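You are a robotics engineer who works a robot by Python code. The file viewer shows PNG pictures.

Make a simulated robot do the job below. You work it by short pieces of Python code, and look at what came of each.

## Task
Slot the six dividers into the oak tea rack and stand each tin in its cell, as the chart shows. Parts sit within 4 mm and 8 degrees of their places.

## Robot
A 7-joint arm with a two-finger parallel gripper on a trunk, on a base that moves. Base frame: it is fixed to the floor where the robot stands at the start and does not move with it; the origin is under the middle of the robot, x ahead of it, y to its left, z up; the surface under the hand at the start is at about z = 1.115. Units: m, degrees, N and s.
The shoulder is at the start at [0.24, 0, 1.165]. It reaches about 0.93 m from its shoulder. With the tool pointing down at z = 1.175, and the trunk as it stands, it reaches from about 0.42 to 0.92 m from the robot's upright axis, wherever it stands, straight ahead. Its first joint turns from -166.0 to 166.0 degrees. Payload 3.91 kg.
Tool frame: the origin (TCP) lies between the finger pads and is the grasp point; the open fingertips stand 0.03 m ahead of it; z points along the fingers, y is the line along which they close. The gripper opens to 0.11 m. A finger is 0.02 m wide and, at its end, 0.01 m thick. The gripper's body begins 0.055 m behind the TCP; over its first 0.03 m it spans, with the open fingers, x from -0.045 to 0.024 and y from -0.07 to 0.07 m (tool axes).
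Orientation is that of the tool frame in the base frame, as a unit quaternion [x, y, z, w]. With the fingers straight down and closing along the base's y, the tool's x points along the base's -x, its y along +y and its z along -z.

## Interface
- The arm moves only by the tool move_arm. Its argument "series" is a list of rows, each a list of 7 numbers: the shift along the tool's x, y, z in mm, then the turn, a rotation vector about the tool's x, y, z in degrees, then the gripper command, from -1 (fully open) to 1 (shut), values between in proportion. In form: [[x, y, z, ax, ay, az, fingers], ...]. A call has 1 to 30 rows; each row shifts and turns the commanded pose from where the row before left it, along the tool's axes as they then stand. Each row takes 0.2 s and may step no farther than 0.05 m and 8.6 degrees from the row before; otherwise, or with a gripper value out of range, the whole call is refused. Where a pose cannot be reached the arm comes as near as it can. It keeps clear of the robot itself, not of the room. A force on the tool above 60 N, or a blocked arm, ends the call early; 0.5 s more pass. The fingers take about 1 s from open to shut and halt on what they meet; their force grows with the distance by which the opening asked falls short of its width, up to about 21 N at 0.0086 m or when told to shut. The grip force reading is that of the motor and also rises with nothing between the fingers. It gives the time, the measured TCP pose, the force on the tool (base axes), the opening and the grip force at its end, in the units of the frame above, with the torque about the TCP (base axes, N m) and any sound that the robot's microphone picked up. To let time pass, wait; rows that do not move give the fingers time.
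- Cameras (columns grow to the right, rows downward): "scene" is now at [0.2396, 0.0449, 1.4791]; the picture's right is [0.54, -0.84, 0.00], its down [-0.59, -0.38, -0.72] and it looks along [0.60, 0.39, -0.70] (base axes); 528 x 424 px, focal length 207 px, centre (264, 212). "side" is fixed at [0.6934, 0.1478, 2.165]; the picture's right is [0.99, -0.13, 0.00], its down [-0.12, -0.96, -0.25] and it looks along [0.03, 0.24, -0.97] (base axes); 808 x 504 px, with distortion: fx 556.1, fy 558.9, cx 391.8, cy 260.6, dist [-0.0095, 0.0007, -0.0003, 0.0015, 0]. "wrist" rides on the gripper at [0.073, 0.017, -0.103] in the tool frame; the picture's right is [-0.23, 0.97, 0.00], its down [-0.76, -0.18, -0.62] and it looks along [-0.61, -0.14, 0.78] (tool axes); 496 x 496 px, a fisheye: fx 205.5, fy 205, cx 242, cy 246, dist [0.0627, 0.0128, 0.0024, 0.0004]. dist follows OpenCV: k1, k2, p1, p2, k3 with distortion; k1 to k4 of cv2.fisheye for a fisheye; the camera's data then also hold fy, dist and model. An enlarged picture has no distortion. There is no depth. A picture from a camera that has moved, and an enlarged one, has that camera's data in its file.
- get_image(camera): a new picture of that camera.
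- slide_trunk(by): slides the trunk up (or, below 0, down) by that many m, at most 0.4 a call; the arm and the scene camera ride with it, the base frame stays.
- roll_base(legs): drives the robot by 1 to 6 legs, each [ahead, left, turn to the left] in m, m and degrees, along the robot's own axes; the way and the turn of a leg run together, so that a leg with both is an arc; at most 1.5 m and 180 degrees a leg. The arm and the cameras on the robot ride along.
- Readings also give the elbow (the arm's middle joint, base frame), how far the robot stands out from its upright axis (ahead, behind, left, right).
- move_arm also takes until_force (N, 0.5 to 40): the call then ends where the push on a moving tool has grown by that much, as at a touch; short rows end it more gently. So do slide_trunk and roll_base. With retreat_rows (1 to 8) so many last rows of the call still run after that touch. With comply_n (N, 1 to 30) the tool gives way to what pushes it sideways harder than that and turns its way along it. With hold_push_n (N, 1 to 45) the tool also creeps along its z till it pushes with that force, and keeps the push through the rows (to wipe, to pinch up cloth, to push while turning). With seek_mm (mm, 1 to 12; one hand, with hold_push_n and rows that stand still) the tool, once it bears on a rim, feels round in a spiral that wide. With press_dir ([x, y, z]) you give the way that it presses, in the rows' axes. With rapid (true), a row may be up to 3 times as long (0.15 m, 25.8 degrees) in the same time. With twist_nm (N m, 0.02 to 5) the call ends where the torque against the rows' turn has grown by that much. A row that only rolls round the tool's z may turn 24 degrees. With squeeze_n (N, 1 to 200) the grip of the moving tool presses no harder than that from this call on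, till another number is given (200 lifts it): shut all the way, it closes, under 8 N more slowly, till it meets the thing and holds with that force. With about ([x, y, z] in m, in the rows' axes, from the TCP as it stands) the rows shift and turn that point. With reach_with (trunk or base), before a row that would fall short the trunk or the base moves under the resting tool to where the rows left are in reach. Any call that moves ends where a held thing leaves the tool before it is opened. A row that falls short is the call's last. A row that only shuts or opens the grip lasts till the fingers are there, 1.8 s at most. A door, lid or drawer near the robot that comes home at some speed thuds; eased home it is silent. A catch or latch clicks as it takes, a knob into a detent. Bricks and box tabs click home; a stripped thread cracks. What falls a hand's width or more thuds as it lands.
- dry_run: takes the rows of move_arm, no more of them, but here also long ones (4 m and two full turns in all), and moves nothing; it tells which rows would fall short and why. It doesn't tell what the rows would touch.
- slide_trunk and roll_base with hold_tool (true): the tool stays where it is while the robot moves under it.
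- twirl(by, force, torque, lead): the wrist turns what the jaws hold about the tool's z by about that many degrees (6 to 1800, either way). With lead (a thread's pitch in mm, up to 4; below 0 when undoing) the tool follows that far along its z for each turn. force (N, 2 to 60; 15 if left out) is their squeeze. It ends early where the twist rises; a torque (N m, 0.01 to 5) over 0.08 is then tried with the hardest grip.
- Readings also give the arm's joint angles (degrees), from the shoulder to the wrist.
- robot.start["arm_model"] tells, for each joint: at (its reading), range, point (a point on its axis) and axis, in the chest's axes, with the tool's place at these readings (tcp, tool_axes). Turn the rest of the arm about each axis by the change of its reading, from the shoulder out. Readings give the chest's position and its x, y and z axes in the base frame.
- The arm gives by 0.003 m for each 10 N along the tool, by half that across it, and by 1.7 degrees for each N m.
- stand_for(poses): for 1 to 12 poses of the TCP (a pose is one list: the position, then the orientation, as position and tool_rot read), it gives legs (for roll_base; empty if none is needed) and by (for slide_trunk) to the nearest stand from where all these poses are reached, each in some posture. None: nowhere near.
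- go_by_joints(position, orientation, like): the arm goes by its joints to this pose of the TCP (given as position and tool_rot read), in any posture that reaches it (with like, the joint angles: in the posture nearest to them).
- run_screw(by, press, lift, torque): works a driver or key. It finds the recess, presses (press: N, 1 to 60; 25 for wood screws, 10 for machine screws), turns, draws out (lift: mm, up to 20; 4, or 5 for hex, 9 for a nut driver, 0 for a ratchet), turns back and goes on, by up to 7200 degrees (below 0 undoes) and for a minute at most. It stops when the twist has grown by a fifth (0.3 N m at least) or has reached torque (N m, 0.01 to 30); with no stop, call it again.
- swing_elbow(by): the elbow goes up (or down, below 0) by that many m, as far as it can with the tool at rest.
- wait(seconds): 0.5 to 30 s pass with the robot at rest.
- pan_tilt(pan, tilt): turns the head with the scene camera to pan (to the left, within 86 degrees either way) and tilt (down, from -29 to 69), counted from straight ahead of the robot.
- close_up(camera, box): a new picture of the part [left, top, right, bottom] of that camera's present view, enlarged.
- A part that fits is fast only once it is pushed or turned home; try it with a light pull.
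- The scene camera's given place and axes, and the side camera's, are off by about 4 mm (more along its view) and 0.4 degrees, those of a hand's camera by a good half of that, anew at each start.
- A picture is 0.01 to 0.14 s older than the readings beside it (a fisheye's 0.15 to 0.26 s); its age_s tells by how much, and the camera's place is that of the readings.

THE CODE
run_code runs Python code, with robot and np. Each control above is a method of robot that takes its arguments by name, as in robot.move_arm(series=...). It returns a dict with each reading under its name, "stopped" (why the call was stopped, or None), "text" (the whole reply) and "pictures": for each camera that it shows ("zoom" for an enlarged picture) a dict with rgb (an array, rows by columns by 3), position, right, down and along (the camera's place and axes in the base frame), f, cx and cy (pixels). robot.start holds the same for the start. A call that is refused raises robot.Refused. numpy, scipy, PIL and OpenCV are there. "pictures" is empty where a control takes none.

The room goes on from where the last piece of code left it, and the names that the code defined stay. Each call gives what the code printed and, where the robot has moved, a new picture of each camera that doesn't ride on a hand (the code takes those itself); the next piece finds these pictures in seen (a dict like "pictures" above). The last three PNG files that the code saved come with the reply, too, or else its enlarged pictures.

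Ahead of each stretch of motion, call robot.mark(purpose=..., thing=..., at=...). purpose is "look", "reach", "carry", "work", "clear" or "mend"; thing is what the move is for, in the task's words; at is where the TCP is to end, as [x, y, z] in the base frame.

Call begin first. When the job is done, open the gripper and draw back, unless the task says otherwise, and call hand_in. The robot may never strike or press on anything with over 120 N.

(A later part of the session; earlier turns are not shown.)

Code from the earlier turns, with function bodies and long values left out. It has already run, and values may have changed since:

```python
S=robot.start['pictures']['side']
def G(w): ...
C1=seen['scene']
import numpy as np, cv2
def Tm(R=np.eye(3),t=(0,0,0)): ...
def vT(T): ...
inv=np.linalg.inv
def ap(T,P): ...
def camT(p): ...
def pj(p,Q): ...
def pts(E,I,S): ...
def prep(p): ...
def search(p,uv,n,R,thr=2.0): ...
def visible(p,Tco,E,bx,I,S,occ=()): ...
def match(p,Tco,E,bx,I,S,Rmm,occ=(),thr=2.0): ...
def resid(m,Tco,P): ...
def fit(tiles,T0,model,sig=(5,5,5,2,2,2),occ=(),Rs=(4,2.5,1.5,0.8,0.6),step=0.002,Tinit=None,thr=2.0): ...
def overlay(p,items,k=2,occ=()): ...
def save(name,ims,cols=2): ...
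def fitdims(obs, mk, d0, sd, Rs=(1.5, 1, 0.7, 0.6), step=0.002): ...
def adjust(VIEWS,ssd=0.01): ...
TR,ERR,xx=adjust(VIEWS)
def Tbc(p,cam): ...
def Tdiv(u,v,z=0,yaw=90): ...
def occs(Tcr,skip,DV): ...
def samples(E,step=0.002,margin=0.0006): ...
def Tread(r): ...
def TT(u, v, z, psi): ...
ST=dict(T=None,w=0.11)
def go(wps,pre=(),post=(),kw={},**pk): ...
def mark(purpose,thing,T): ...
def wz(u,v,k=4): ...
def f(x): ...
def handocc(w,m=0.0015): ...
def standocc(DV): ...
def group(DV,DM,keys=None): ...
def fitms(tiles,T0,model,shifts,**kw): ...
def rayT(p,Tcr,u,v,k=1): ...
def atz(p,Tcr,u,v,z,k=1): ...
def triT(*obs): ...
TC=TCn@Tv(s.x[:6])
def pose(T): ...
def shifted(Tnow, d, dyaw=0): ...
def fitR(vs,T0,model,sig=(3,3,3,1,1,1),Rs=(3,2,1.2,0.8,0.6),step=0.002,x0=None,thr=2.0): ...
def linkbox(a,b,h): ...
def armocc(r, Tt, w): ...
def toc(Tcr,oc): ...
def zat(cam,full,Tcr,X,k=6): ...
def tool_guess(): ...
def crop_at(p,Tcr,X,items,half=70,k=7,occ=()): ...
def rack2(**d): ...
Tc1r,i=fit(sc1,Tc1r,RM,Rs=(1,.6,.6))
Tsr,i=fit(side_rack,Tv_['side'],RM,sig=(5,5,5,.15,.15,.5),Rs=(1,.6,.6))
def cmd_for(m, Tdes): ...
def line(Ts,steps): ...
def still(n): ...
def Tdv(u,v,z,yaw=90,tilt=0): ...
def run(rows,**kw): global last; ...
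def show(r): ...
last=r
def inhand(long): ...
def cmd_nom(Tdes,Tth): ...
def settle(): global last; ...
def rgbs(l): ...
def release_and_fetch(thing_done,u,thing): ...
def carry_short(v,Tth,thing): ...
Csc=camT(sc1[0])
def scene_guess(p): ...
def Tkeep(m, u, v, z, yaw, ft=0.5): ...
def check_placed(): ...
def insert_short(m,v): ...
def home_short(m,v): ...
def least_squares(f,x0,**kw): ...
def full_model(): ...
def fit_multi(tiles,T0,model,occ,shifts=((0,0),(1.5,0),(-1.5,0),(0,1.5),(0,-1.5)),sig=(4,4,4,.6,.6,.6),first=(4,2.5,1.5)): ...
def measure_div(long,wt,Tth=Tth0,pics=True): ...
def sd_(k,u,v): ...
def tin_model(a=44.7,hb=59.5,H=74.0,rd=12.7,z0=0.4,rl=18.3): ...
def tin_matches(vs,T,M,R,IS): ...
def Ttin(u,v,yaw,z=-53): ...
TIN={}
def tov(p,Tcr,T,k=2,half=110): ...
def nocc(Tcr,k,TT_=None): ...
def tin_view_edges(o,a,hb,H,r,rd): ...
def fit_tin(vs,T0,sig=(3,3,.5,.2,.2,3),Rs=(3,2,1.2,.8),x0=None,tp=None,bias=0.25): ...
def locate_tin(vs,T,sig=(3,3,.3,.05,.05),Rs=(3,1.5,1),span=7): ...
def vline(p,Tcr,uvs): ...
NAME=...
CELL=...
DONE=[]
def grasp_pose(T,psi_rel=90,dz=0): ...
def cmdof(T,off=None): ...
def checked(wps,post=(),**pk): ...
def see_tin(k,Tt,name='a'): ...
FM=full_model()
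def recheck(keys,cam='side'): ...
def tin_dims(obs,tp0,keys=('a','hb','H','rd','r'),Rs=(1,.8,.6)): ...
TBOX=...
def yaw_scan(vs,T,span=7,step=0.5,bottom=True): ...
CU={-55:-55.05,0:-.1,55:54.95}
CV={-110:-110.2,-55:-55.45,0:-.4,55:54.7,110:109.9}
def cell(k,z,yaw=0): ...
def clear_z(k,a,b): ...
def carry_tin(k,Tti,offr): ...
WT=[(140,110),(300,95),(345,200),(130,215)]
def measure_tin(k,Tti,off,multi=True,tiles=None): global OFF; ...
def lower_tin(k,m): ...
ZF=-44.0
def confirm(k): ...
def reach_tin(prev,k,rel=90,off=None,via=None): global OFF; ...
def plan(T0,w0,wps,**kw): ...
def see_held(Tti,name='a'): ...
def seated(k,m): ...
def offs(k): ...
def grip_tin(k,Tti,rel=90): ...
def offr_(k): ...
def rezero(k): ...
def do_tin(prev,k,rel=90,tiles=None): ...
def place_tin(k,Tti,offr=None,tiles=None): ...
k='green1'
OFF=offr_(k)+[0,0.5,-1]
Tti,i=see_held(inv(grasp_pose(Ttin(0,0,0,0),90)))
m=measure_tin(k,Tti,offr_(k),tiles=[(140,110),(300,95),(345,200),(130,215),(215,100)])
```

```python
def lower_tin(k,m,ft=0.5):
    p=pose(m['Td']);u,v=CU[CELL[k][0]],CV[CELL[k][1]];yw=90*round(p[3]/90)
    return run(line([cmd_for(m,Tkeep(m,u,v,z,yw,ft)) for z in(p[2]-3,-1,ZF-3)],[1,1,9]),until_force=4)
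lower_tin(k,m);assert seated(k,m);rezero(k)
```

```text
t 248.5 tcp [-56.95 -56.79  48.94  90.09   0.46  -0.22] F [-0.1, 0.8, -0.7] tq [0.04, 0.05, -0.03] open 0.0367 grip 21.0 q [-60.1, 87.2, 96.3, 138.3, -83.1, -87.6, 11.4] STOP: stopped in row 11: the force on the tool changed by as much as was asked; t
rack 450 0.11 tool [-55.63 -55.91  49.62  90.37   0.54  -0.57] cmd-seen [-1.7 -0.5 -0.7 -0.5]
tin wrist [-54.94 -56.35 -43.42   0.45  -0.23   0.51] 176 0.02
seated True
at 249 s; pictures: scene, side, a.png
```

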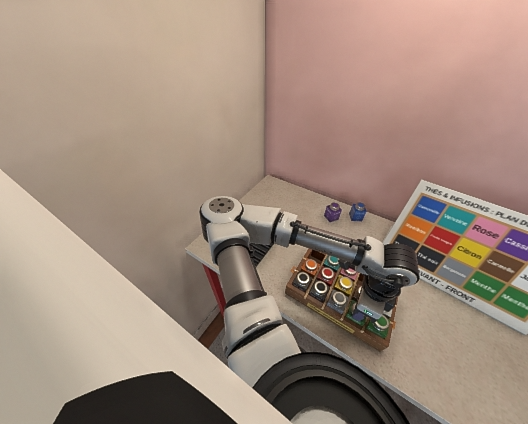

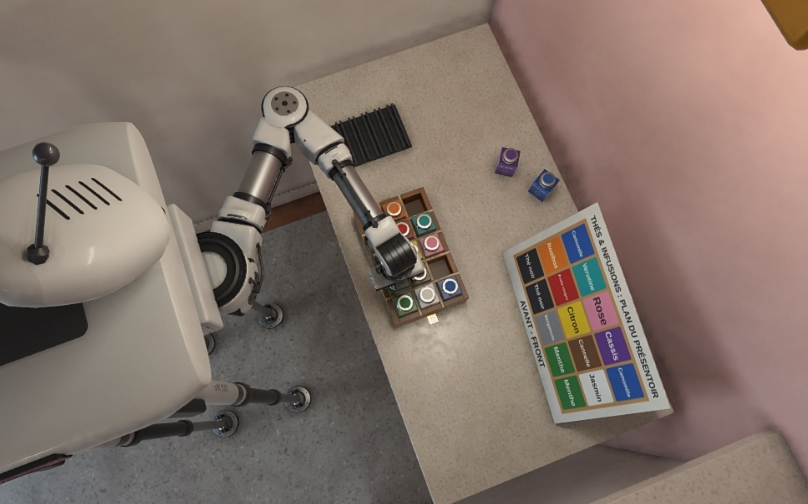

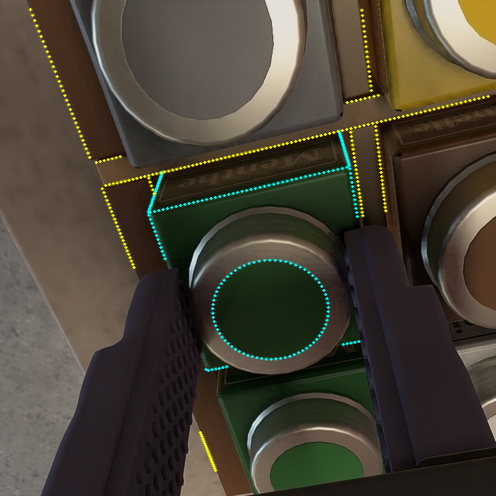

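```python
assert confirm('purple')
p0=pose(inv(TR)@ST['T'])
mark('clear','Menthe tin',TR@TT(p0[0],p0[1],90,p0[3]))
r=run([[0,0,0,0,0,0,G(0.0445)]]);assert r['opening']>0.042
TIN['green1']=cell('green1',ZF);DONE.append('green1')
r=go([(TR@TT(p0[0],p0[1],92,90),None)],vmax=30,acc=1)
b0=last['robot x, y, heading']
mark('reach','Cassis tin',cmdof(grasp_pose(TIN['purple'])))
r=robot.roll_base(legs=[[0.07,0,0]]);last=r;show(r);print(b0,r['robot x, y, heading'],r['stands out'])
ST['T']=Tm(ST['T'][:3,:3],r['position'])
```

```text
confirm purple [-0.1  0.1  0.   0. ] 247 190
t 249.3 tcp [-54.57 -56.73  51.04  90.09   0.46  -0.22] F [-0.2, 0.4, -0.2] tq [0.01, 0.04, 0.01] open 0.0451 grip 0.0 q [-60.1, 87.3, 96.0, 138.3, -83.3, -87.7, 11.4] 
    ['mean force: [-0.22, -0.2, -0.49]']
t 250.4 tcp [-56.21 -55.83  95.44  90.09   0.     0.  ] F [0.4, -0.1, 0.7] tq [0.01, -0.03, -0.02] open 0.0451 grip 0.2 q [-59.9, 89.7, 88.6, 138.2, -91.0, -91.1, 11.6] 
t 251.7 tcp [ 14.45 -56.22  94.04  90.09   0.     0.  ] F [0.2, -0.5, 0.3] tq [0.04, 0.01, 0.04] open 0.0451 grip 0.1 q [-60.0, 89.7, 88.6, 138.3, -90.9, -91.1, 11.6] 
[0.189, 0.3438, 13.1] [0.2556, 0.3579, 13.3] [0.614, 0.34, 0.357, 0.34]
at 252 s; pictures: scene, side, 780_zoom.png
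```

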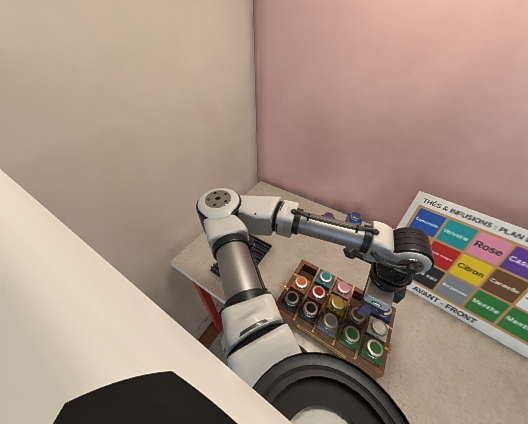

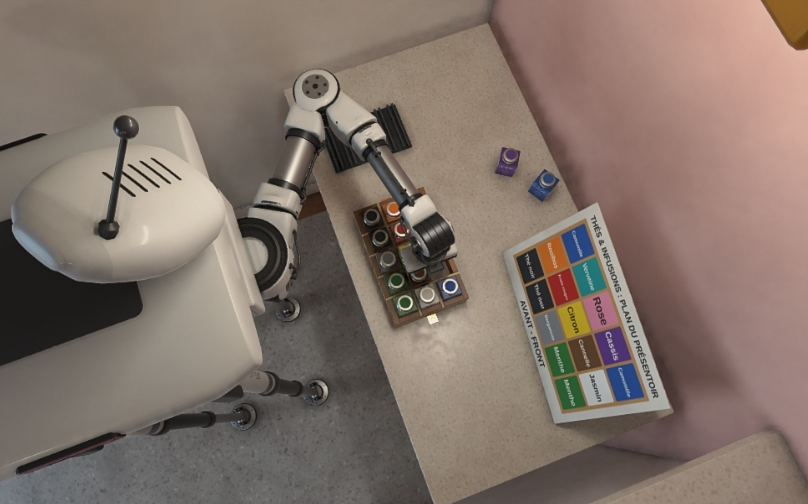

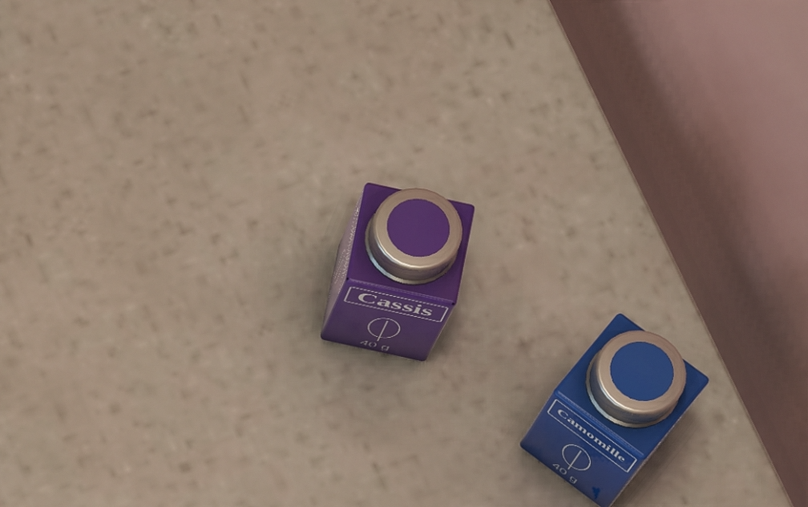

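```python
others=[(T,TBOX) for j,T in TIN.items() if j in DONE]
OFF=np.array([0.,0.,0.]);Tt=tool_guess();Twr=inv(TC)@inv(Tt);hw=[(inv(TC),handocc(last['opening'],.001))]
wt=[wz(*q,3.2) for q in WT]
Twr,i=fit_multi(wt,Twr,FM,hw+toc(Twr,others));Tt=inv(Twr)@inv(TC);print('tool',pose(Tt),'cmd',pose(inv(TR)@ST['T']),i['n'],i['med'])
ST['T'][:3,3]=ap(TR,Tt[:3,3]+np.array([-.3,.6,-1.5])/1000)
Cnew=seen['scene'];Tg=Tc1r_old=Tc1r
Tg=inv(camT(Cnew))@Csc@Tc1r
ct=[zat('scene',C1,Tg,X) for X in([-30,90,0],[-30,-90,0])];arm=armocc(last,Tt,last['opening'])
Tc,i=fit_multi(ct,Tg,FM,toc(Tg,arm+others),sig=(3,3,3,.2,.2,.3));print(vT(inv(Tg)@Tc),i['n'],i['med'])
Tc1r=Tc;Csc=camT(ct[0])
save('a',[overlay(p,[(Tc,FM)],2,toc(Tc,arm+others)) for p in ct])
```

```text
tool [ 13.86 -54.73  95.67  90.24  -0.07  -0.2 ] cmd [ 14.45 -56.22  94.04  90.    -0.     0.  ] 618 0.09402088621486099
[ 0.2586  0.2987 -0.1503 -0.0483 -0.1506 -0.0253] 325 0.1212973568957348
at 252 s; pictures: none, as the robot has not moved
```

```python
def place_tin(k,Tti,offr=None,tiles=None):
    r=carry_tin(k,Tti,offr);assert not r['stopped'] and 0.034<r['opening']<0.039
    settle()
    m=measure_tin(k,Tti,offr,tiles=tiles);p=pose(m['Td'])
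    assert abs(p[0]-CELL[k][0])<4 and abs(p[1]-CELL[k][1])<4 and 3<p[2]<14,p
    zz=lower_tin(k,m,0.7);return m,zz
OFF=np.array([-.3,.6,-1.5])
m=do_tin(None,'purple')
```

```text
confirm purple [-0.1  0.1  0.   0. ] 245 189
t 254.3 tcp [318.88 140.09  64.34  56.08  -0.04   0.11] F [-0.3, -0.7, -0.6] tq [-0.01, 0.02, -0.01] open 0.0517 grip 0.0 q [-46.4, 87.3, 89.6, 66.6, -87.4, -89.3, 103.8] 
purple seen - known [ 2.42  0.75 -1.46  0.1  -0.21 -0.1 ] 248 0.03 sd [0.15 0.19 0.2 ]
t 256.4 tcp [321.24 140.98  40.24  56.24   0.     0.  ] F [-0.2, 0.7, 0.7] tq [0.02, -0.01, 0.02] open 0.0361 grip 21.3 q [-46.0, 85.6, 91.0, 65.7, -86.4, -87.2, 104.0] 
in hand [ 0.41  0.77 -0.55 -0.   -0.15 -0.35] 217 0.04
t 259.6 tcp [ 54.7  -56.68 103.24  90.5   -0.18  -0.14] F [0.3, -0.3, -0.2] tq [0.0, 0.01, 0.03] open 0.0361 grip 20.6 q [-57.3, 93.0, 88.2, 130.8, -93.6, -89.3, 16.0] 
t 260.1 tcp [ 55.06 -56.46 103.54  90.34  -0.18  -0.14] F [-0.1, 0.7, -0.2] tq [0.01, -0.02, 0.01] open 0.0361 grip 20.8 q [-57.3, 93.0, 88.2, 130.8, -93.6, -89.4, 16.1] 
    ['mean force: [-0.26, 0.06, -0.72]']
rack 443 0.14 tool [ 56.07 -55.76 104.01  90.5   -0.28  -0.2 ] cmd-seen [-1.3  0.6 -4.2 -0.2]
tin wrist [ 55.53 -55.02   9.5    0.02   0.55   0.09] 217 0.03
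tin all   [ 55.34 -55.41   9.14   0.15   0.65   0.23] 324 0.08 scene 133 [ 0.11  0.04 -0.41]
t 263.1 tcp [ 54.86 -57.33  50.44  90.34  -0.02  -0.16] F [0.2, 0.4, 1.5] tq [-0.01, -0.04, 0.0] open 0.0361 grip 21.0 q [-57.0, 89.5, 95.9, 130.8, -85.9, -85.7, 15.7] STOP: stopped in row 11: the force on the tool changed by as much as was asked; t
rack 352 0.11 tool [ 55.2  -56.64  51.18  90.53  -0.24  -0.36] cmd-seen [-1.   1.5 -0.7 -0.3]
tin wrist [ 54.65 -56.24 -43.4    0.51   0.55   0.25] 178 0.03
seated True
at 263 s; pictures: scene, side, b.png, a.png
```

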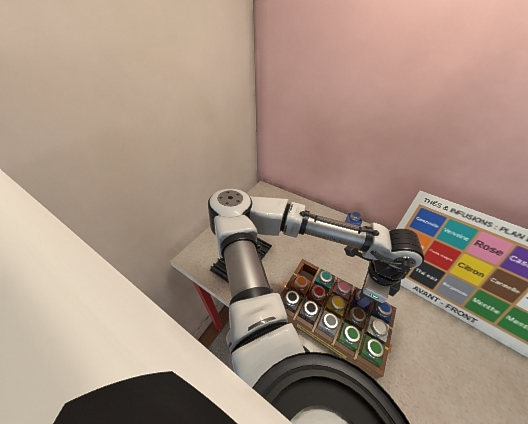

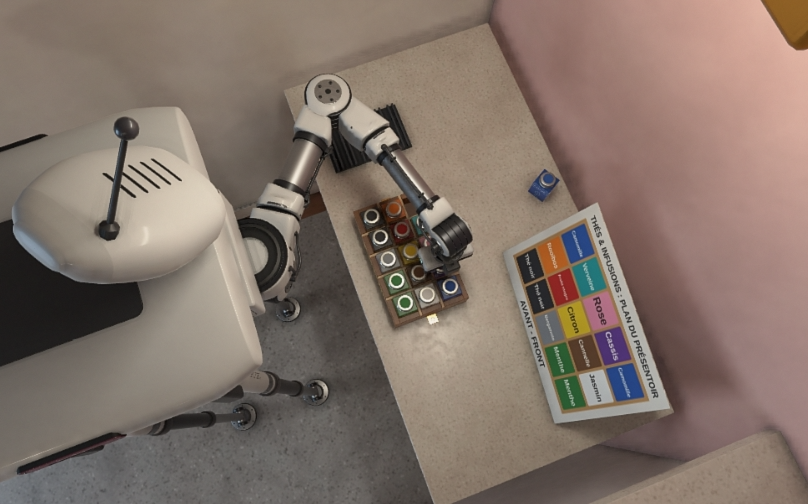

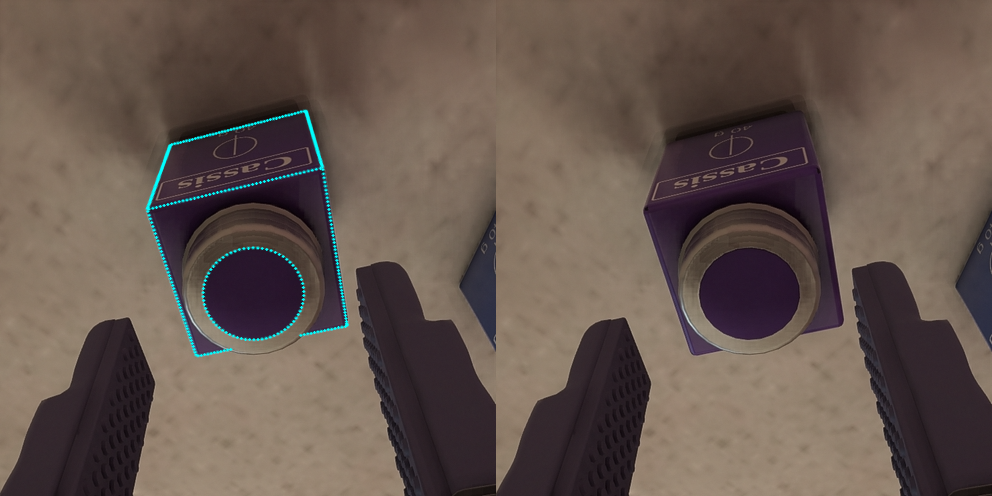

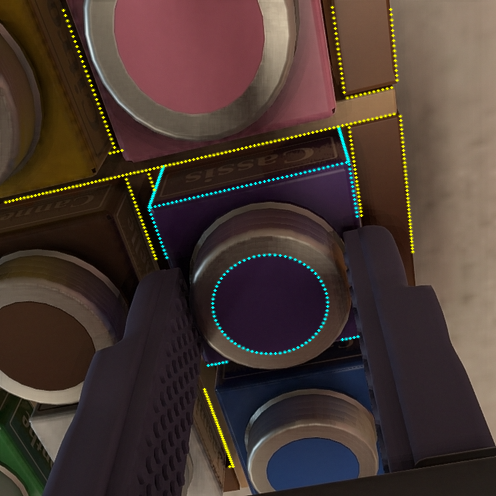

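```python
print(TIN['blue1'], DONE)
print(tool_guess())
```

```text
[[ 0.8706 -0.492   0.      0.377 ]
 [ 0.492   0.8706  0.      0.0519]
 [ 0.      0.      1.     -0.0538]
 [ 0.      0.      0.      1.    ]] ['grey', 'blue2', 'white', 'green2', 'brown', 'yellow', 'pink', 'teal', 'black2', 'red', 'orange', 'black1', 'green1']
[[-0.0033  1.      0.0008  0.0552]
 [ 1.      0.0033  0.0011 -0.0566]
 [ 0.0011  0.0008 -1.      0.0512]
 [ 0.      0.      0.      1.    ]]
at 263 s; pictures: none, as the robot has not moved
```

```python
print(WT)
s=robot.get_image(camera='side')['pictures']['side']; c=robot.get_image(camera='scene')['pictures']['scene']
from PIL import Image
Image.fromarray(s['rgb']).resize((1616,1008)).save('s.png');Image.fromarray(c['rgb']).resize((1056,848)).save('c.png')
k='blue1';rel=150.5
p0=pose(inv(TR)@ST['T'])
wps=[(TR@TT(p0[0],p0[1],90,p0[3]),0.0445)]+[(cmdof(grasp_pose(TIN[k],rel,47)),0.052),(cmdof(grasp_pose(TIN[k],rel,23)),0.052),(cmdof(grasp_pose(TIN[k],rel,0)),0.052)]
rows=plan(ST['T'],ST['w'],wps,blend=[0.018,0.016,0.005],vmax=44,acc=2)
print(len(rows),robot.dry_run(series=rows)['text'])
print(pose(grasp_pose(TIN[k],rel)))
print(last['text'])
```

```text
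[(140, 110), (300, 95), (345, 200), (130, 215)]
15 every row is in reach
[377.04  51.86  40.5  179.97   0.     0.  ]
clock: 263.1
position: [0.8506, 0.4445, 0.9274]
tool_rot: [0.619, 0.785, -0.001, 0.001]
wrist_force: [0.2, 0.4, 1.5]
ft_torque: [-0.01, -0.04, 0.0]
opening: 0.0361
finger_force: 21.0
joint angles: [-57.0, 89.5, 95.9, 130.8, -85.9, -85.7, 15.7]
elbow: [0.646, 0.7412, 1.1605]
joints allow a turn about the tool's z of: [150.0, -190.0]
trunk travel left (down, up): [-0.683, 0.0]
robot x, y, heading: [0.256, 0.358, 13.3]
stands out: [0.655, 0.34, 0.347, 0.34]
chest position: [0.3917, 0.392, 1.1679]
chest axes: [[0.9738, 0.2276, 0.0001], [-0.2276, 0.9738, 0.0], [-0.0001, 0.0, 1.0]]
head pan, tilt: [32.8, 44.3]
stopped in row 11: the force on the tool changed by as much as was asked; the commanded pose now lies on the row's line, as far along as the tool got
at 263 s; pictures: scene, side, s.png, c.png
```

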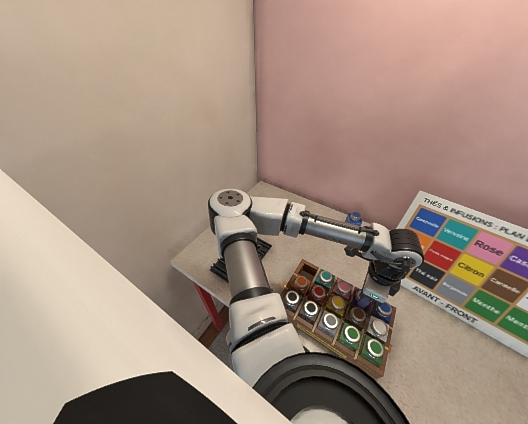

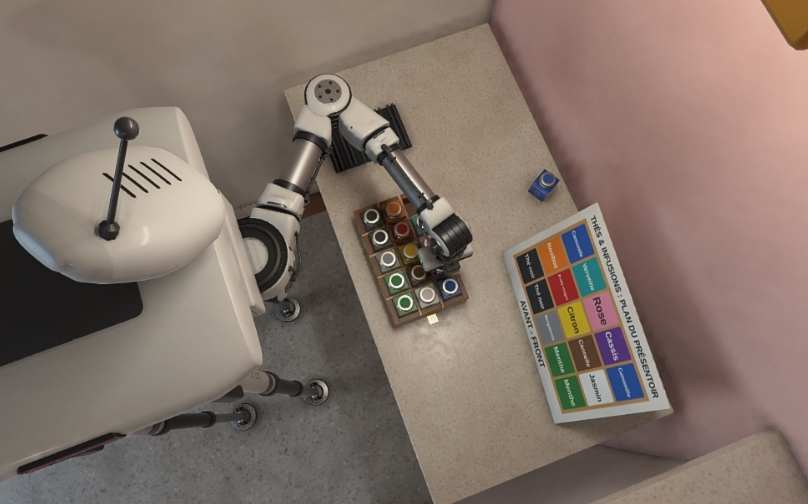

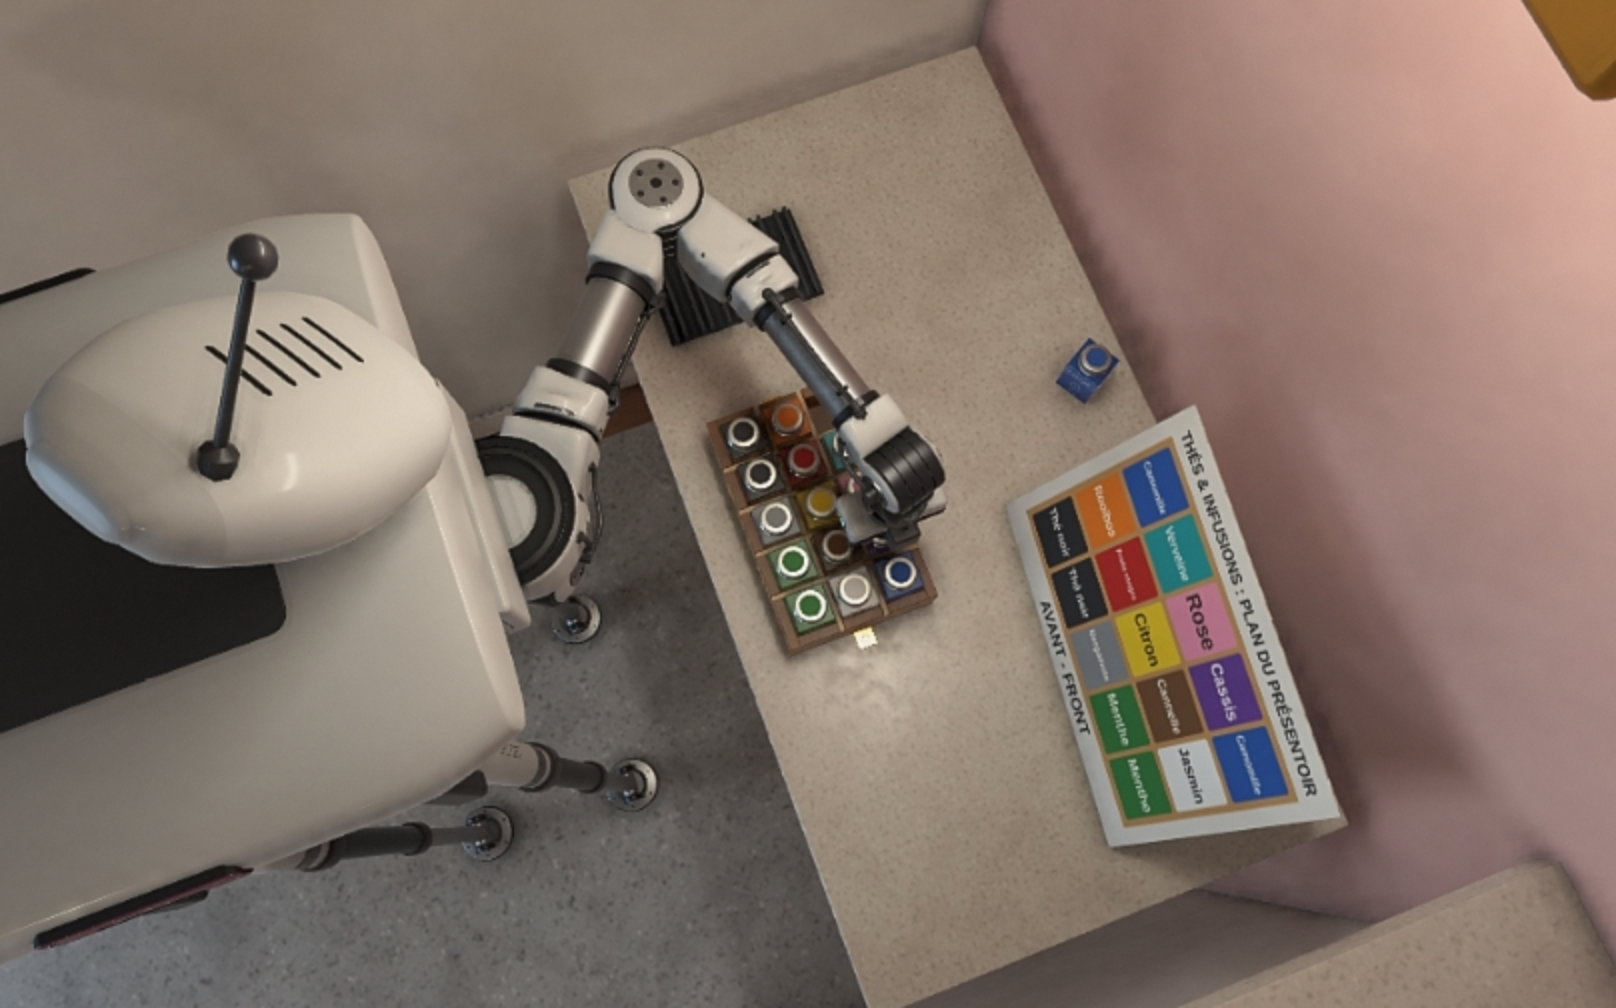

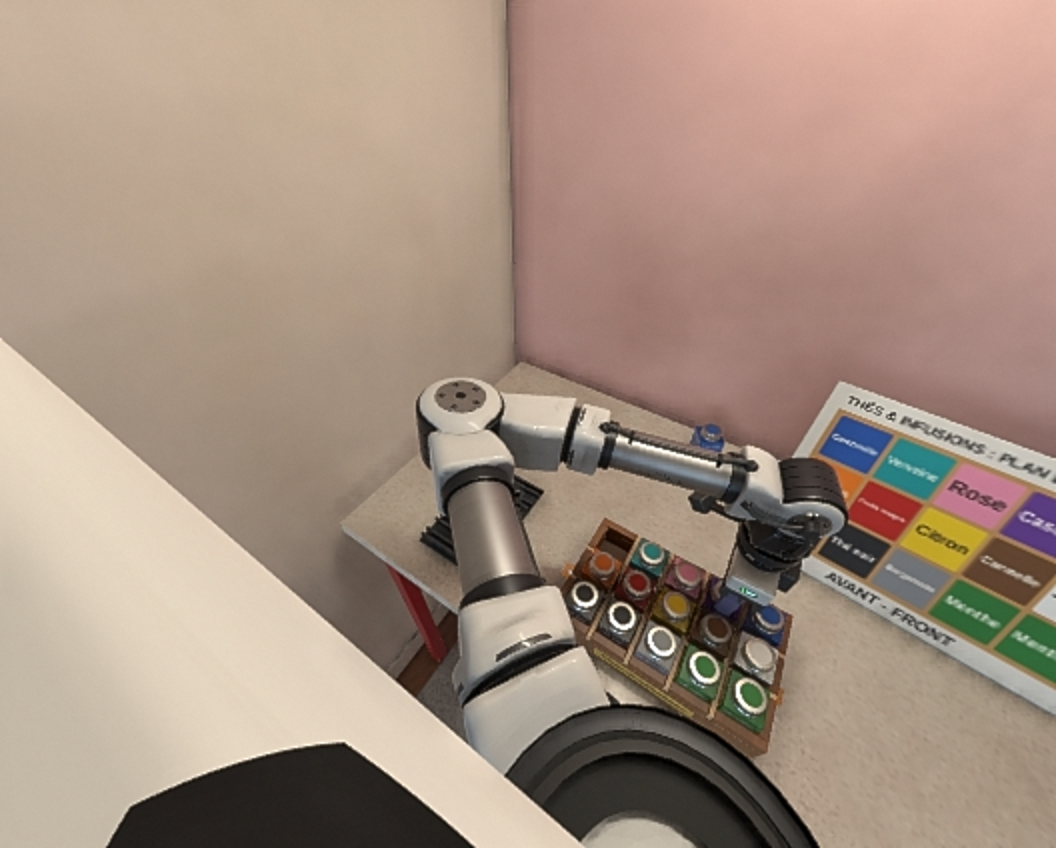

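```python
k='blue1';rel=150.5
assert confirm(k),'tin not confirmed'
Tti,i=reach_tin('purple',k,rel,offs(k))
d=pose(tool_guess()@Tti)-pose(TIN[k]);print(d,i['n'],i['med'],last['wrist_force'],last['stopped'])
assert i['n']>150 and i['med']<.15 and np.abs(d[:2]).max()<6,'tin not where expected'
Tti,i=grip_tin(k,Tti,rel)
print(last['text'])
```

```text
confirm blue1 [ 0.1 -0.3  0.   0.1] 248 222
t 264.5 tcp [ 54.36 -56.81  54.14  90.34  -0.18  -0.14] F [0.0, 0.4, 0.5] tq [0.01, 0.03, 0.0] open 0.0443 grip 0.0 q [-57.2, 89.7, 95.6, 130.9, -86.2, -85.9, 15.7] 
    ['mean force: [0.1, -0.06, 0.05]']
t 267.7 tcp [ 377.48   52.47   63.24 -179.59   -0.22    0.14] F [1.1, 0.0, 0.0] tq [0.0, -0.03, -0.01] open 0.0525 grip 0.0 q [-29.2, 88.2, 90.9, 49.0, -89.2, -88.4, -20.2] 
blue1 seen - known [ 2.44 -1.23 -3.09 -0.5  -0.22  0.13] 232 0.03 sd [0.17 0.17 0.2 ]
[ 2.44 -1.23 -3.09 -0.5  -0.22  0.13] 232 0.030381894522968276 [1.1, 0.0, 0.0] None
t 270.0 tcp [378.86  48.24  39.84 179.6    0.03   0.23] F [1.0, -0.2, -0.9] tq [0.0, 0.02, -0.03] open 0.0362 grip 21.3 q [-28.4, 86.9, 92.7, 47.8, -89.3, -86.0, -19.2] 
in hand [ 0.16 -0.32 -0.79 -0.36  0.04  0.05] 210 0.03
clock: 270.0
position: [1.1421, 0.621, 0.9168]
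tool_rot: [-0.111, 0.994, 0.002, 0.0]
wrist_force: [1.0, -0.2, -0.9]
ft_torque: [0.0, 0.02, -0.03]
opening: 0.0362
finger_force: 21.3
joint angles: [-28.4, 86.9, 92.7, 47.8, -89.3, -86.0, -19.2]
elbow: [0.7823, 0.6248, 1.1461]
joints allow a turn about the tool's z of: [190.0, -150.0]
trunk travel left (down, up): [-0.683, 0.0]
robot x, y, heading: [0.256, 0.358, 13.3]
stands out: [0.969, 0.34, 0.34, 0.34]
chest position: [0.3925, 0.3928, 1.1697]
chest axes: [[0.9738, 0.2276, 0.0], [-0.2276, 0.9738, 0.0], [0.0, 0.0, 1.0]]
head pan, tilt: [32.8, 44.3]
at 270 s; pictures: scene, side, b.png
```

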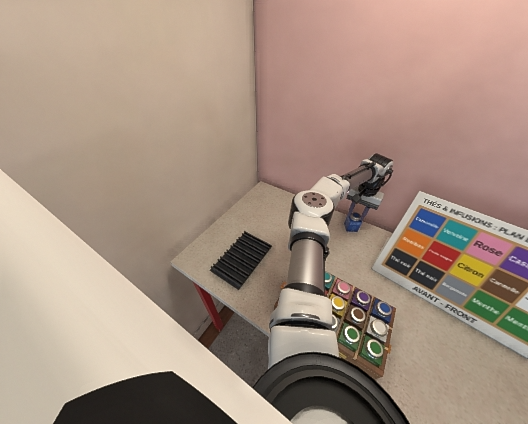

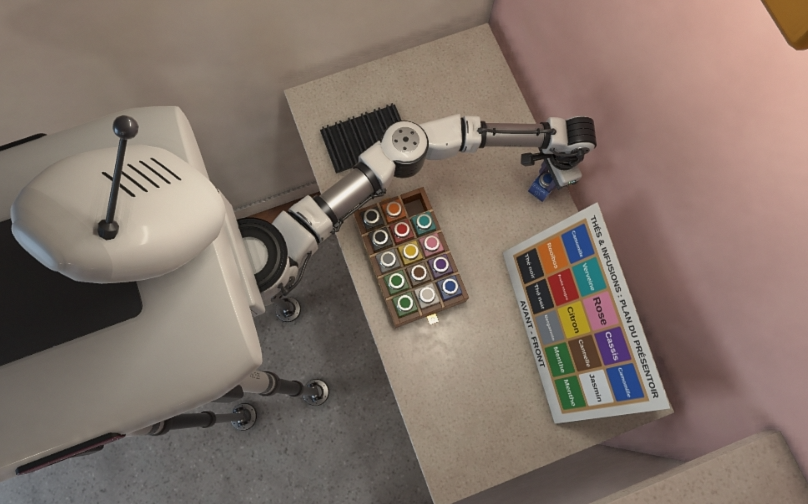

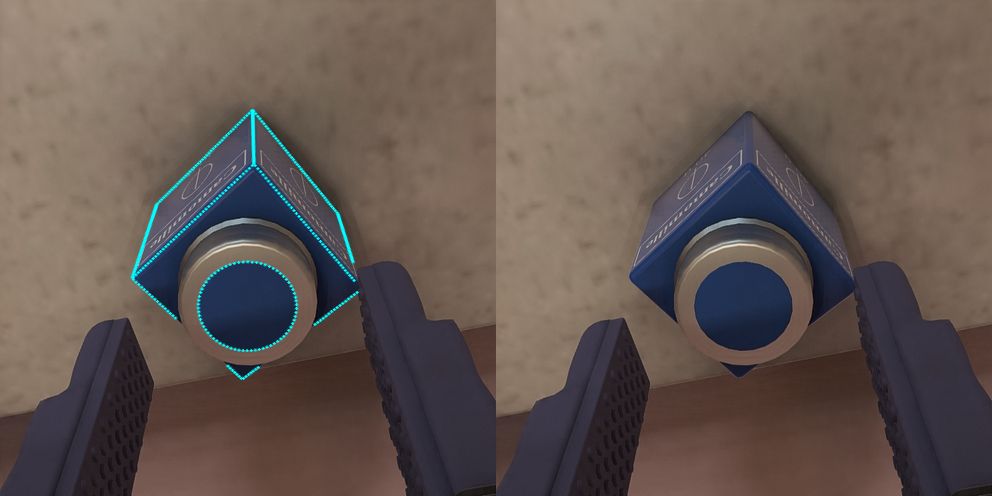

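```python
offr=list(offr_(k)+[0,0.5,-1])
r=carry_tin(k,Tti,offr);assert not r['stopped'] and 0.034<r['opening']<0.039
settle()
w=robot.get_image(camera='wrist')['pictures']['wrist'];Image.fromarray(w['rgb']).resize((992,992)).save('w.png')
```

```text
t 273.2 tcp [ 52.94 111.22 102.84 150.64  -0.17   0.19] F [-0.9, -0.1, -0.8] tq [0.0, -0.01, 0.02] open 0.0362 grip 21.3 q [-82.3, 91.6, 87.7, 128.6, -92.7, -91.0, -17.0] 
t 273.7 tcp [ 53.33 111.13 102.84 150.64  -0.17   0.19] F [0.7, 0.1, -0.8] tq [0.04, -0.01, 0.02] open 0.0362 grip 21.4 q [-82.3, 91.5, 87.7, 128.6, -92.7, -91.0, -17.0] 
    ['mean force: [-0.07, 0.17, -0.76]']
at 274 s; pictures: scene, side, w.png
```

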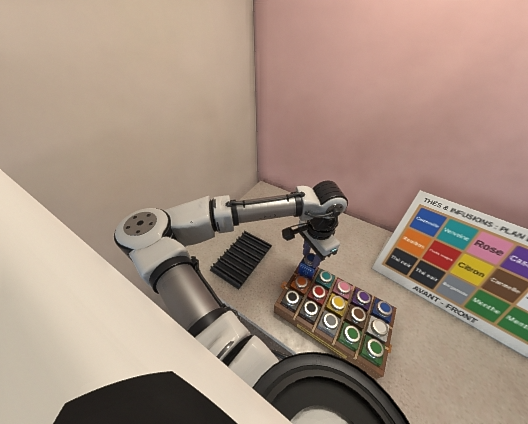

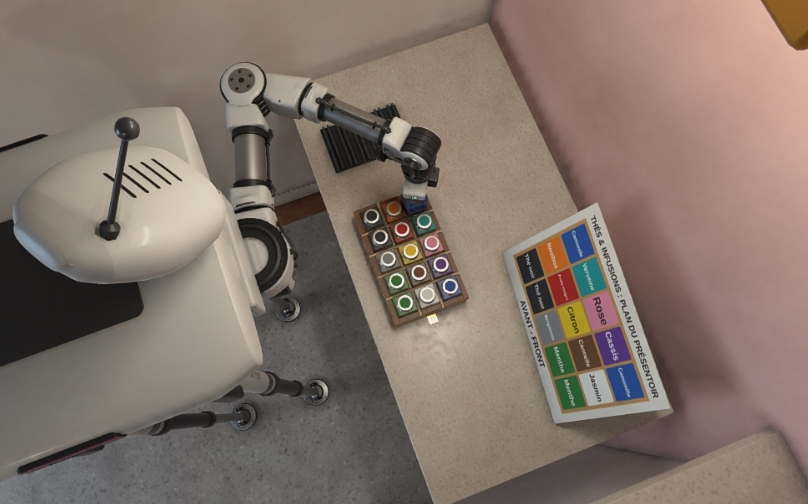

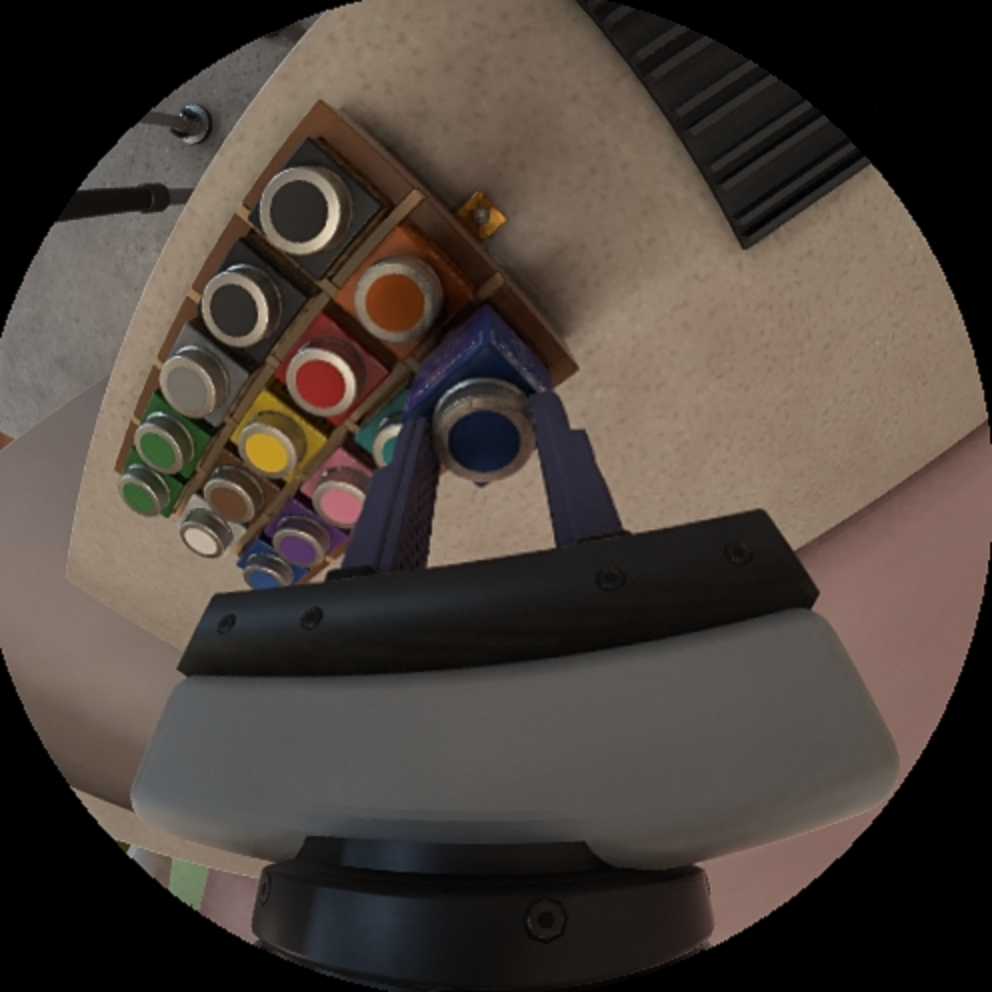

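```python
WT_old=list(WT)
WT=[(165,105),(240,140),(120,205)]
m=measure_tin(k,Tti,offr,tiles=WT);print(pose(m['Td']),CU[55],CV[110])
```

```text
rack 865 0.11 tool [ 53.48 111.22 103.76 150.77  -0.02  -0.03] cmd-seen [ 1.2  0.1 -3.7 -0.3]
tin wrist [ 53.12 111.13   8.79   0.3    0.43   0.18] 210 0.03
tin all   [ 53.31 110.74   8.33   0.29   0.47   0.31] 366 0.09 scene 160 [ 0.33  0.   -0.66]
[ 53.31 110.74   8.33   0.29   0.47   0.31] 54.95 109.9
at 274 s; pictures: a.png
```

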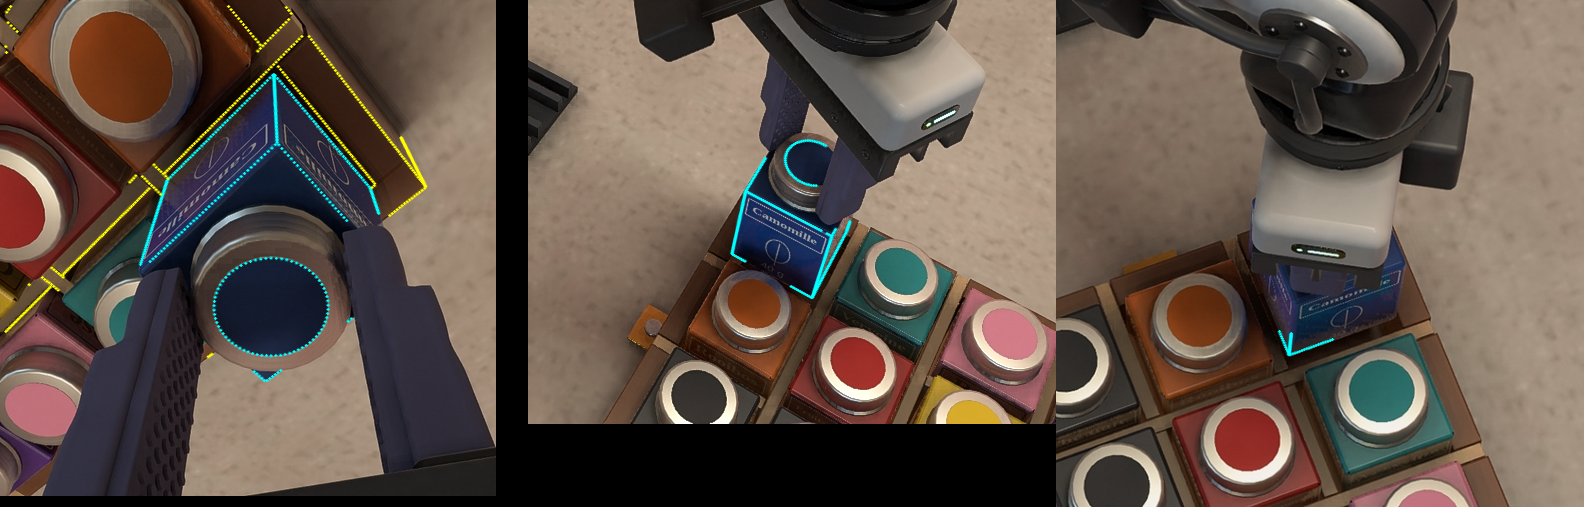

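```python
zz=lower_tin(k,m,0.7)
ok=seated(k,m);print(ok)
```

```text
t 276.7 tcp [ 53.65 109.41  50.24 150.06   0.38   0.34] F [0.2, 0.0, 0.5] tq [-0.03, -0.01, 0.0] open 0.0362 grip 21.3 q [-81.9, 88.1, 95.1, 128.5, -85.0, -87.2, -17.0] STOP: stopped in row 11: the force on the tool changed by as much as was asked; t
rack 668 0.07 tool [ 55.03 109.58  51.59 150.27   0.42   0.18] cmd-seen [ 1.1  1.1 -1.3 -0.1]
tin wrist [ 55.29 109.54 -43.49  -0.2    0.12   0.17] 156 0.02
seated True
True
at 277 s; pictures: scene, side, a.png
```

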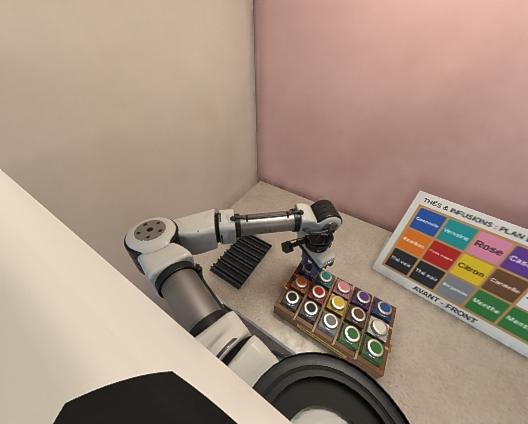

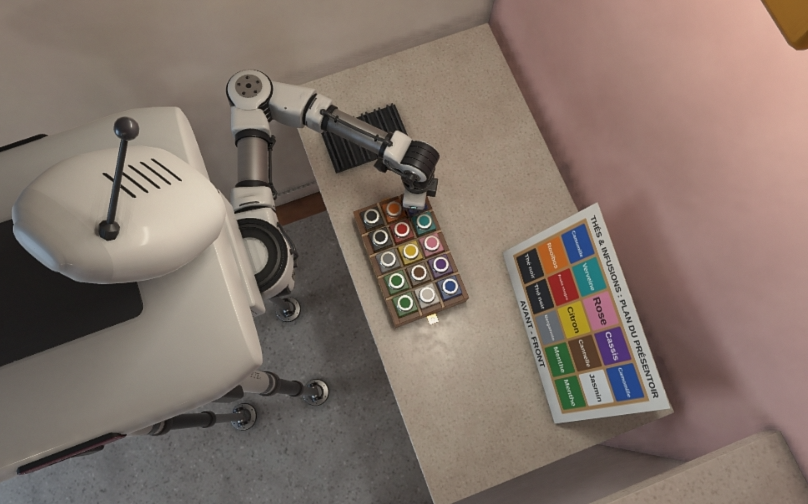

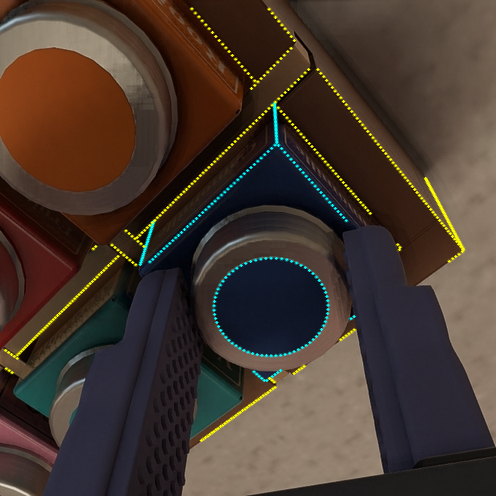

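```python
rezero(k)
p0=pose(inv(TR)@ST['T']);print(p0)
Tend=TR@TT(75,155,195,p0[3])
mark('clear',NAME[k]+' tin',Tend)
r=run([[0,0,0,0,0,0,G(0.0445)]]);assert r['opening']>0.042
TIN[k]=cell(k,ZF);DONE.append(k)
r=checked([(TR@TT(p0[0],p0[1],95,p0[3]),0.0445),(Tend,0.11)],blend=[0.018],vmax=36,acc=2)
print(r['text'])
```

```text
[ 55.01 110.82  50.59 150.16   0.17   0.45]
t 277.5 tcp [ 53.65 109.41  50.24 150.06   0.38   0.34] F [0.0, 0.4, 0.2] tq [-0.01, -0.02, 0.02] open 0.044 grip 0.1 q [-81.9, 88.1, 95.1, 128.5, -85.0, -87.2, -17.0] 
    ['mean force: [0.22, 0.1, 0.42]']
t 279.3 tcp [ 74.29 153.37 194.84 150.17  -0.19  -0.17] F [-0.3, -0.8, 0.4] tq [0.01, -0.01, 0.01] open 0.1101 grip 0.0 q [-83.2, 96.9, 77.0, 119.4, -102.6, -97.9, -8.0] 
clock: 279.3
position: [0.8216, 0.6541, 1.0718]
tool_rot: [0.145, 0.989, -0.002, -0.001]
wrist_force: [-0.3, -0.8, 0.4]
ft_torque: [0.01, -0.01, 0.01]
opening: 0.1101
finger_force: 0.0
joint angles: [-83.2, 96.9, 77.0, 119.4, -102.6, -97.9, -8.0]
elbow: [0.4851, 0.7723, 1.219]
joints allow a turn about the tool's z of: [180.0, -140.0]
trunk travel left (down, up): [-0.683, 0.0]
robot x, y, heading: [0.256, 0.358, 13.3]
stands out: [0.67, 0.34, 0.419, 0.34]
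chest position: [0.3917, 0.3914, 1.17]
chest axes: [[0.9738, 0.2276, 0.0], [-0.2276, 0.9738, 0.0], [0.0, 0.0, 1.0]]
head pan, tilt: [32.8, 44.3]
at 279 s; pictures: scene, side
```

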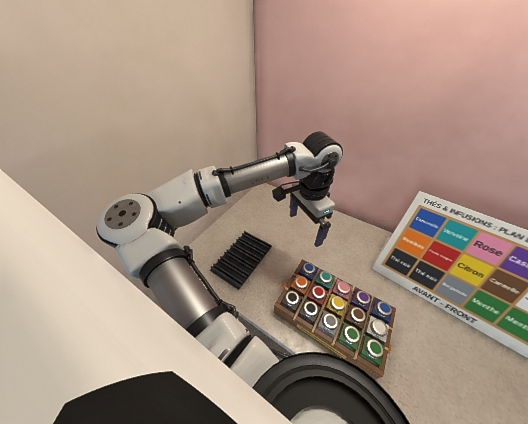

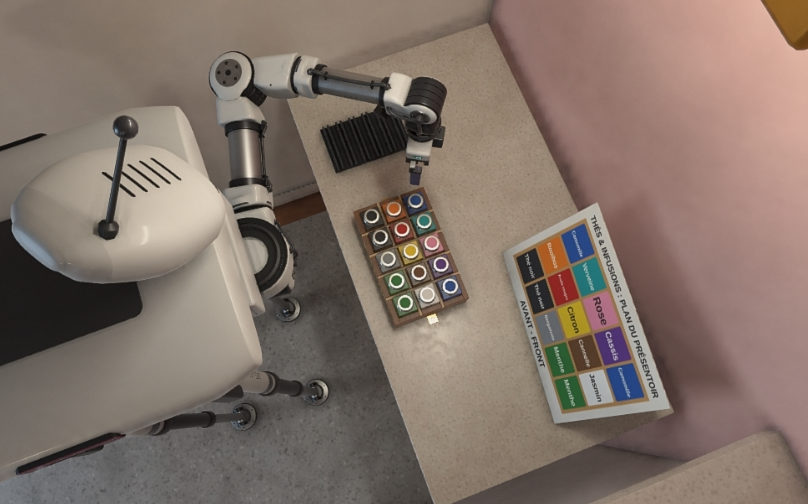

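```python
arm=armocc(last,tool_guess(),last['opening'])
for kk in DONE:
    X=1000*ap(TIN[kk],np.array([0,0,.06]));cg=zat('scene',C1,Tc1r,X);sg=zat('side',S,Tsr,X)
    others=[(T,TBOX) for j,T in TIN.items() if j!=kk];rk=[(np.eye(4),FM[1])]+others
    Tg=scene_guess(cg);Tc,i2=fit([cg],Tg,FM,sig=(.7,.7,2,.05,.05,.05),occ=toc(Tg,arm+others+[(TIN[kk],TBOX)]),Rs=(2,1,.6))
    Td,i=locate_tin([(cg,Tc,toc(Tc,arm+rk)),(sg,Tsr,toc(Tsr,arm+rk))],TIN[kk],sig=(2,2,3,1.5,1.5),Rs=(2,1.5,1),span=3)
    top=1000*(ap(Td,np.array([0,0,.068]))-ap(TIN[kk],np.array([0,0,.068])))
    print(kk,NAME[kk],CELL[kk],'d',np.round(pose(Td)-pose(TIN[kk]),1),'top',np.round(top,1),i['n'],round(i['med'],2))
a=robot.close_up(camera='side',box=[300,175,530,335])['pictures']['zoom'];Image.fromarray(a['rgb']).resize((1616,1008)).save('s.png')
b=robot.close_up(camera='scene',box=[265,255,410,385])['pictures']['zoom'];Image.fromarray(b['rgb']).resize((1320,1060)).save('c.png')
c=robot.close_up(camera='side',box=[470,190,720,430])['pictures']['zoom'];Image.fromarray(c['rgb']).rotate(70,expand=True).save('ch.png')
```

```text
grey Bergamote (-55, 0) d [ 0.1  0.4 -0.3  0.4 -0.4 -0.5] top [-0.3 -0.3 -0.3] 412 0.19
blue2 Camomille (55, -110) d [ 0.  -0.   0.1  0.2  0.1 -0.3] top [ 0.2 -0.4  0.1] 375 0.07
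white Jasmin (0, -110) d [-0.1 -0.6  0.3  0.3 -0.3  0.5] top [-0.5 -0.1  0.3] 371 0.07
green2 Menthe (-55, -110) d [ 0.2  0.5  0.5  0.6  0.2 -0.6] top [ 0.5 -0.2  0.5] 389 0.1
brown Cannelle (0, -55) d [-0.  -0.   0.5  0.2  0.1 -0.3] top [ 0.1 -0.4  0.5] 389 0.07
yellow Citron (0, 0) d [ 1.1 -0.8 -0.1  0.4 -0.2 -0.2] top [ 0.8 -1.1 -0.1] 417 0.11
pink Rose (55, 0) d [-0.5  0.7  0.2  0.1 -0.7 -0.6] top [-1.3 -0.   0.2] 391 0.04
teal Verveine (55, 55) d [ 1.1  0.9 -0.5  0.1  0.2 -0.4] top [ 1.3  0.4 -0.5] 398 0.03
black2 Thé noir (-55, 55) d [ 0.8  0.7 -0.5  0.2  0.1 -0.4] top [ 1.   0.2 -0.5] 413 0.15
red Fruits rouges (0, 55) d [-0.   0.9 -0.5  0.2  0.1 -0.6] top [ 0.1  0.2 -0.5] 404 0.1
orange Rooibos (0, 110) d [ 0.6  0.4 -0.8  0.2  0.  -1. ] top [ 0.6 -0.7 -0.8] 388 0.04
black1 Thé noir (-55, 110) d [-0.1  0.  -0.9  0.3 -0.1  0.2] top [-0.2  0.2 -0.9] 387 0.09
green1 Menthe (-55, -55) d [-0.1 -0.1  0.7  0.4  0.2 -0.4] top [ 0.2 -0.5  0.7] 396 0.08
purple Cassis (55, -55) d [-0.7  0.1  0.2  0.2  0.1 -0.2] top [-0.6 -0.2  0.2] 379 0.04
blue1 Camomille (55, 110) d [ 0.2 -0.7  0.1 -0.1  0.3  0.2] top [ 0.6 -0.4  0.1] 375 0.02
at 279 s; pictures: s.png, c.png, ch.png
```

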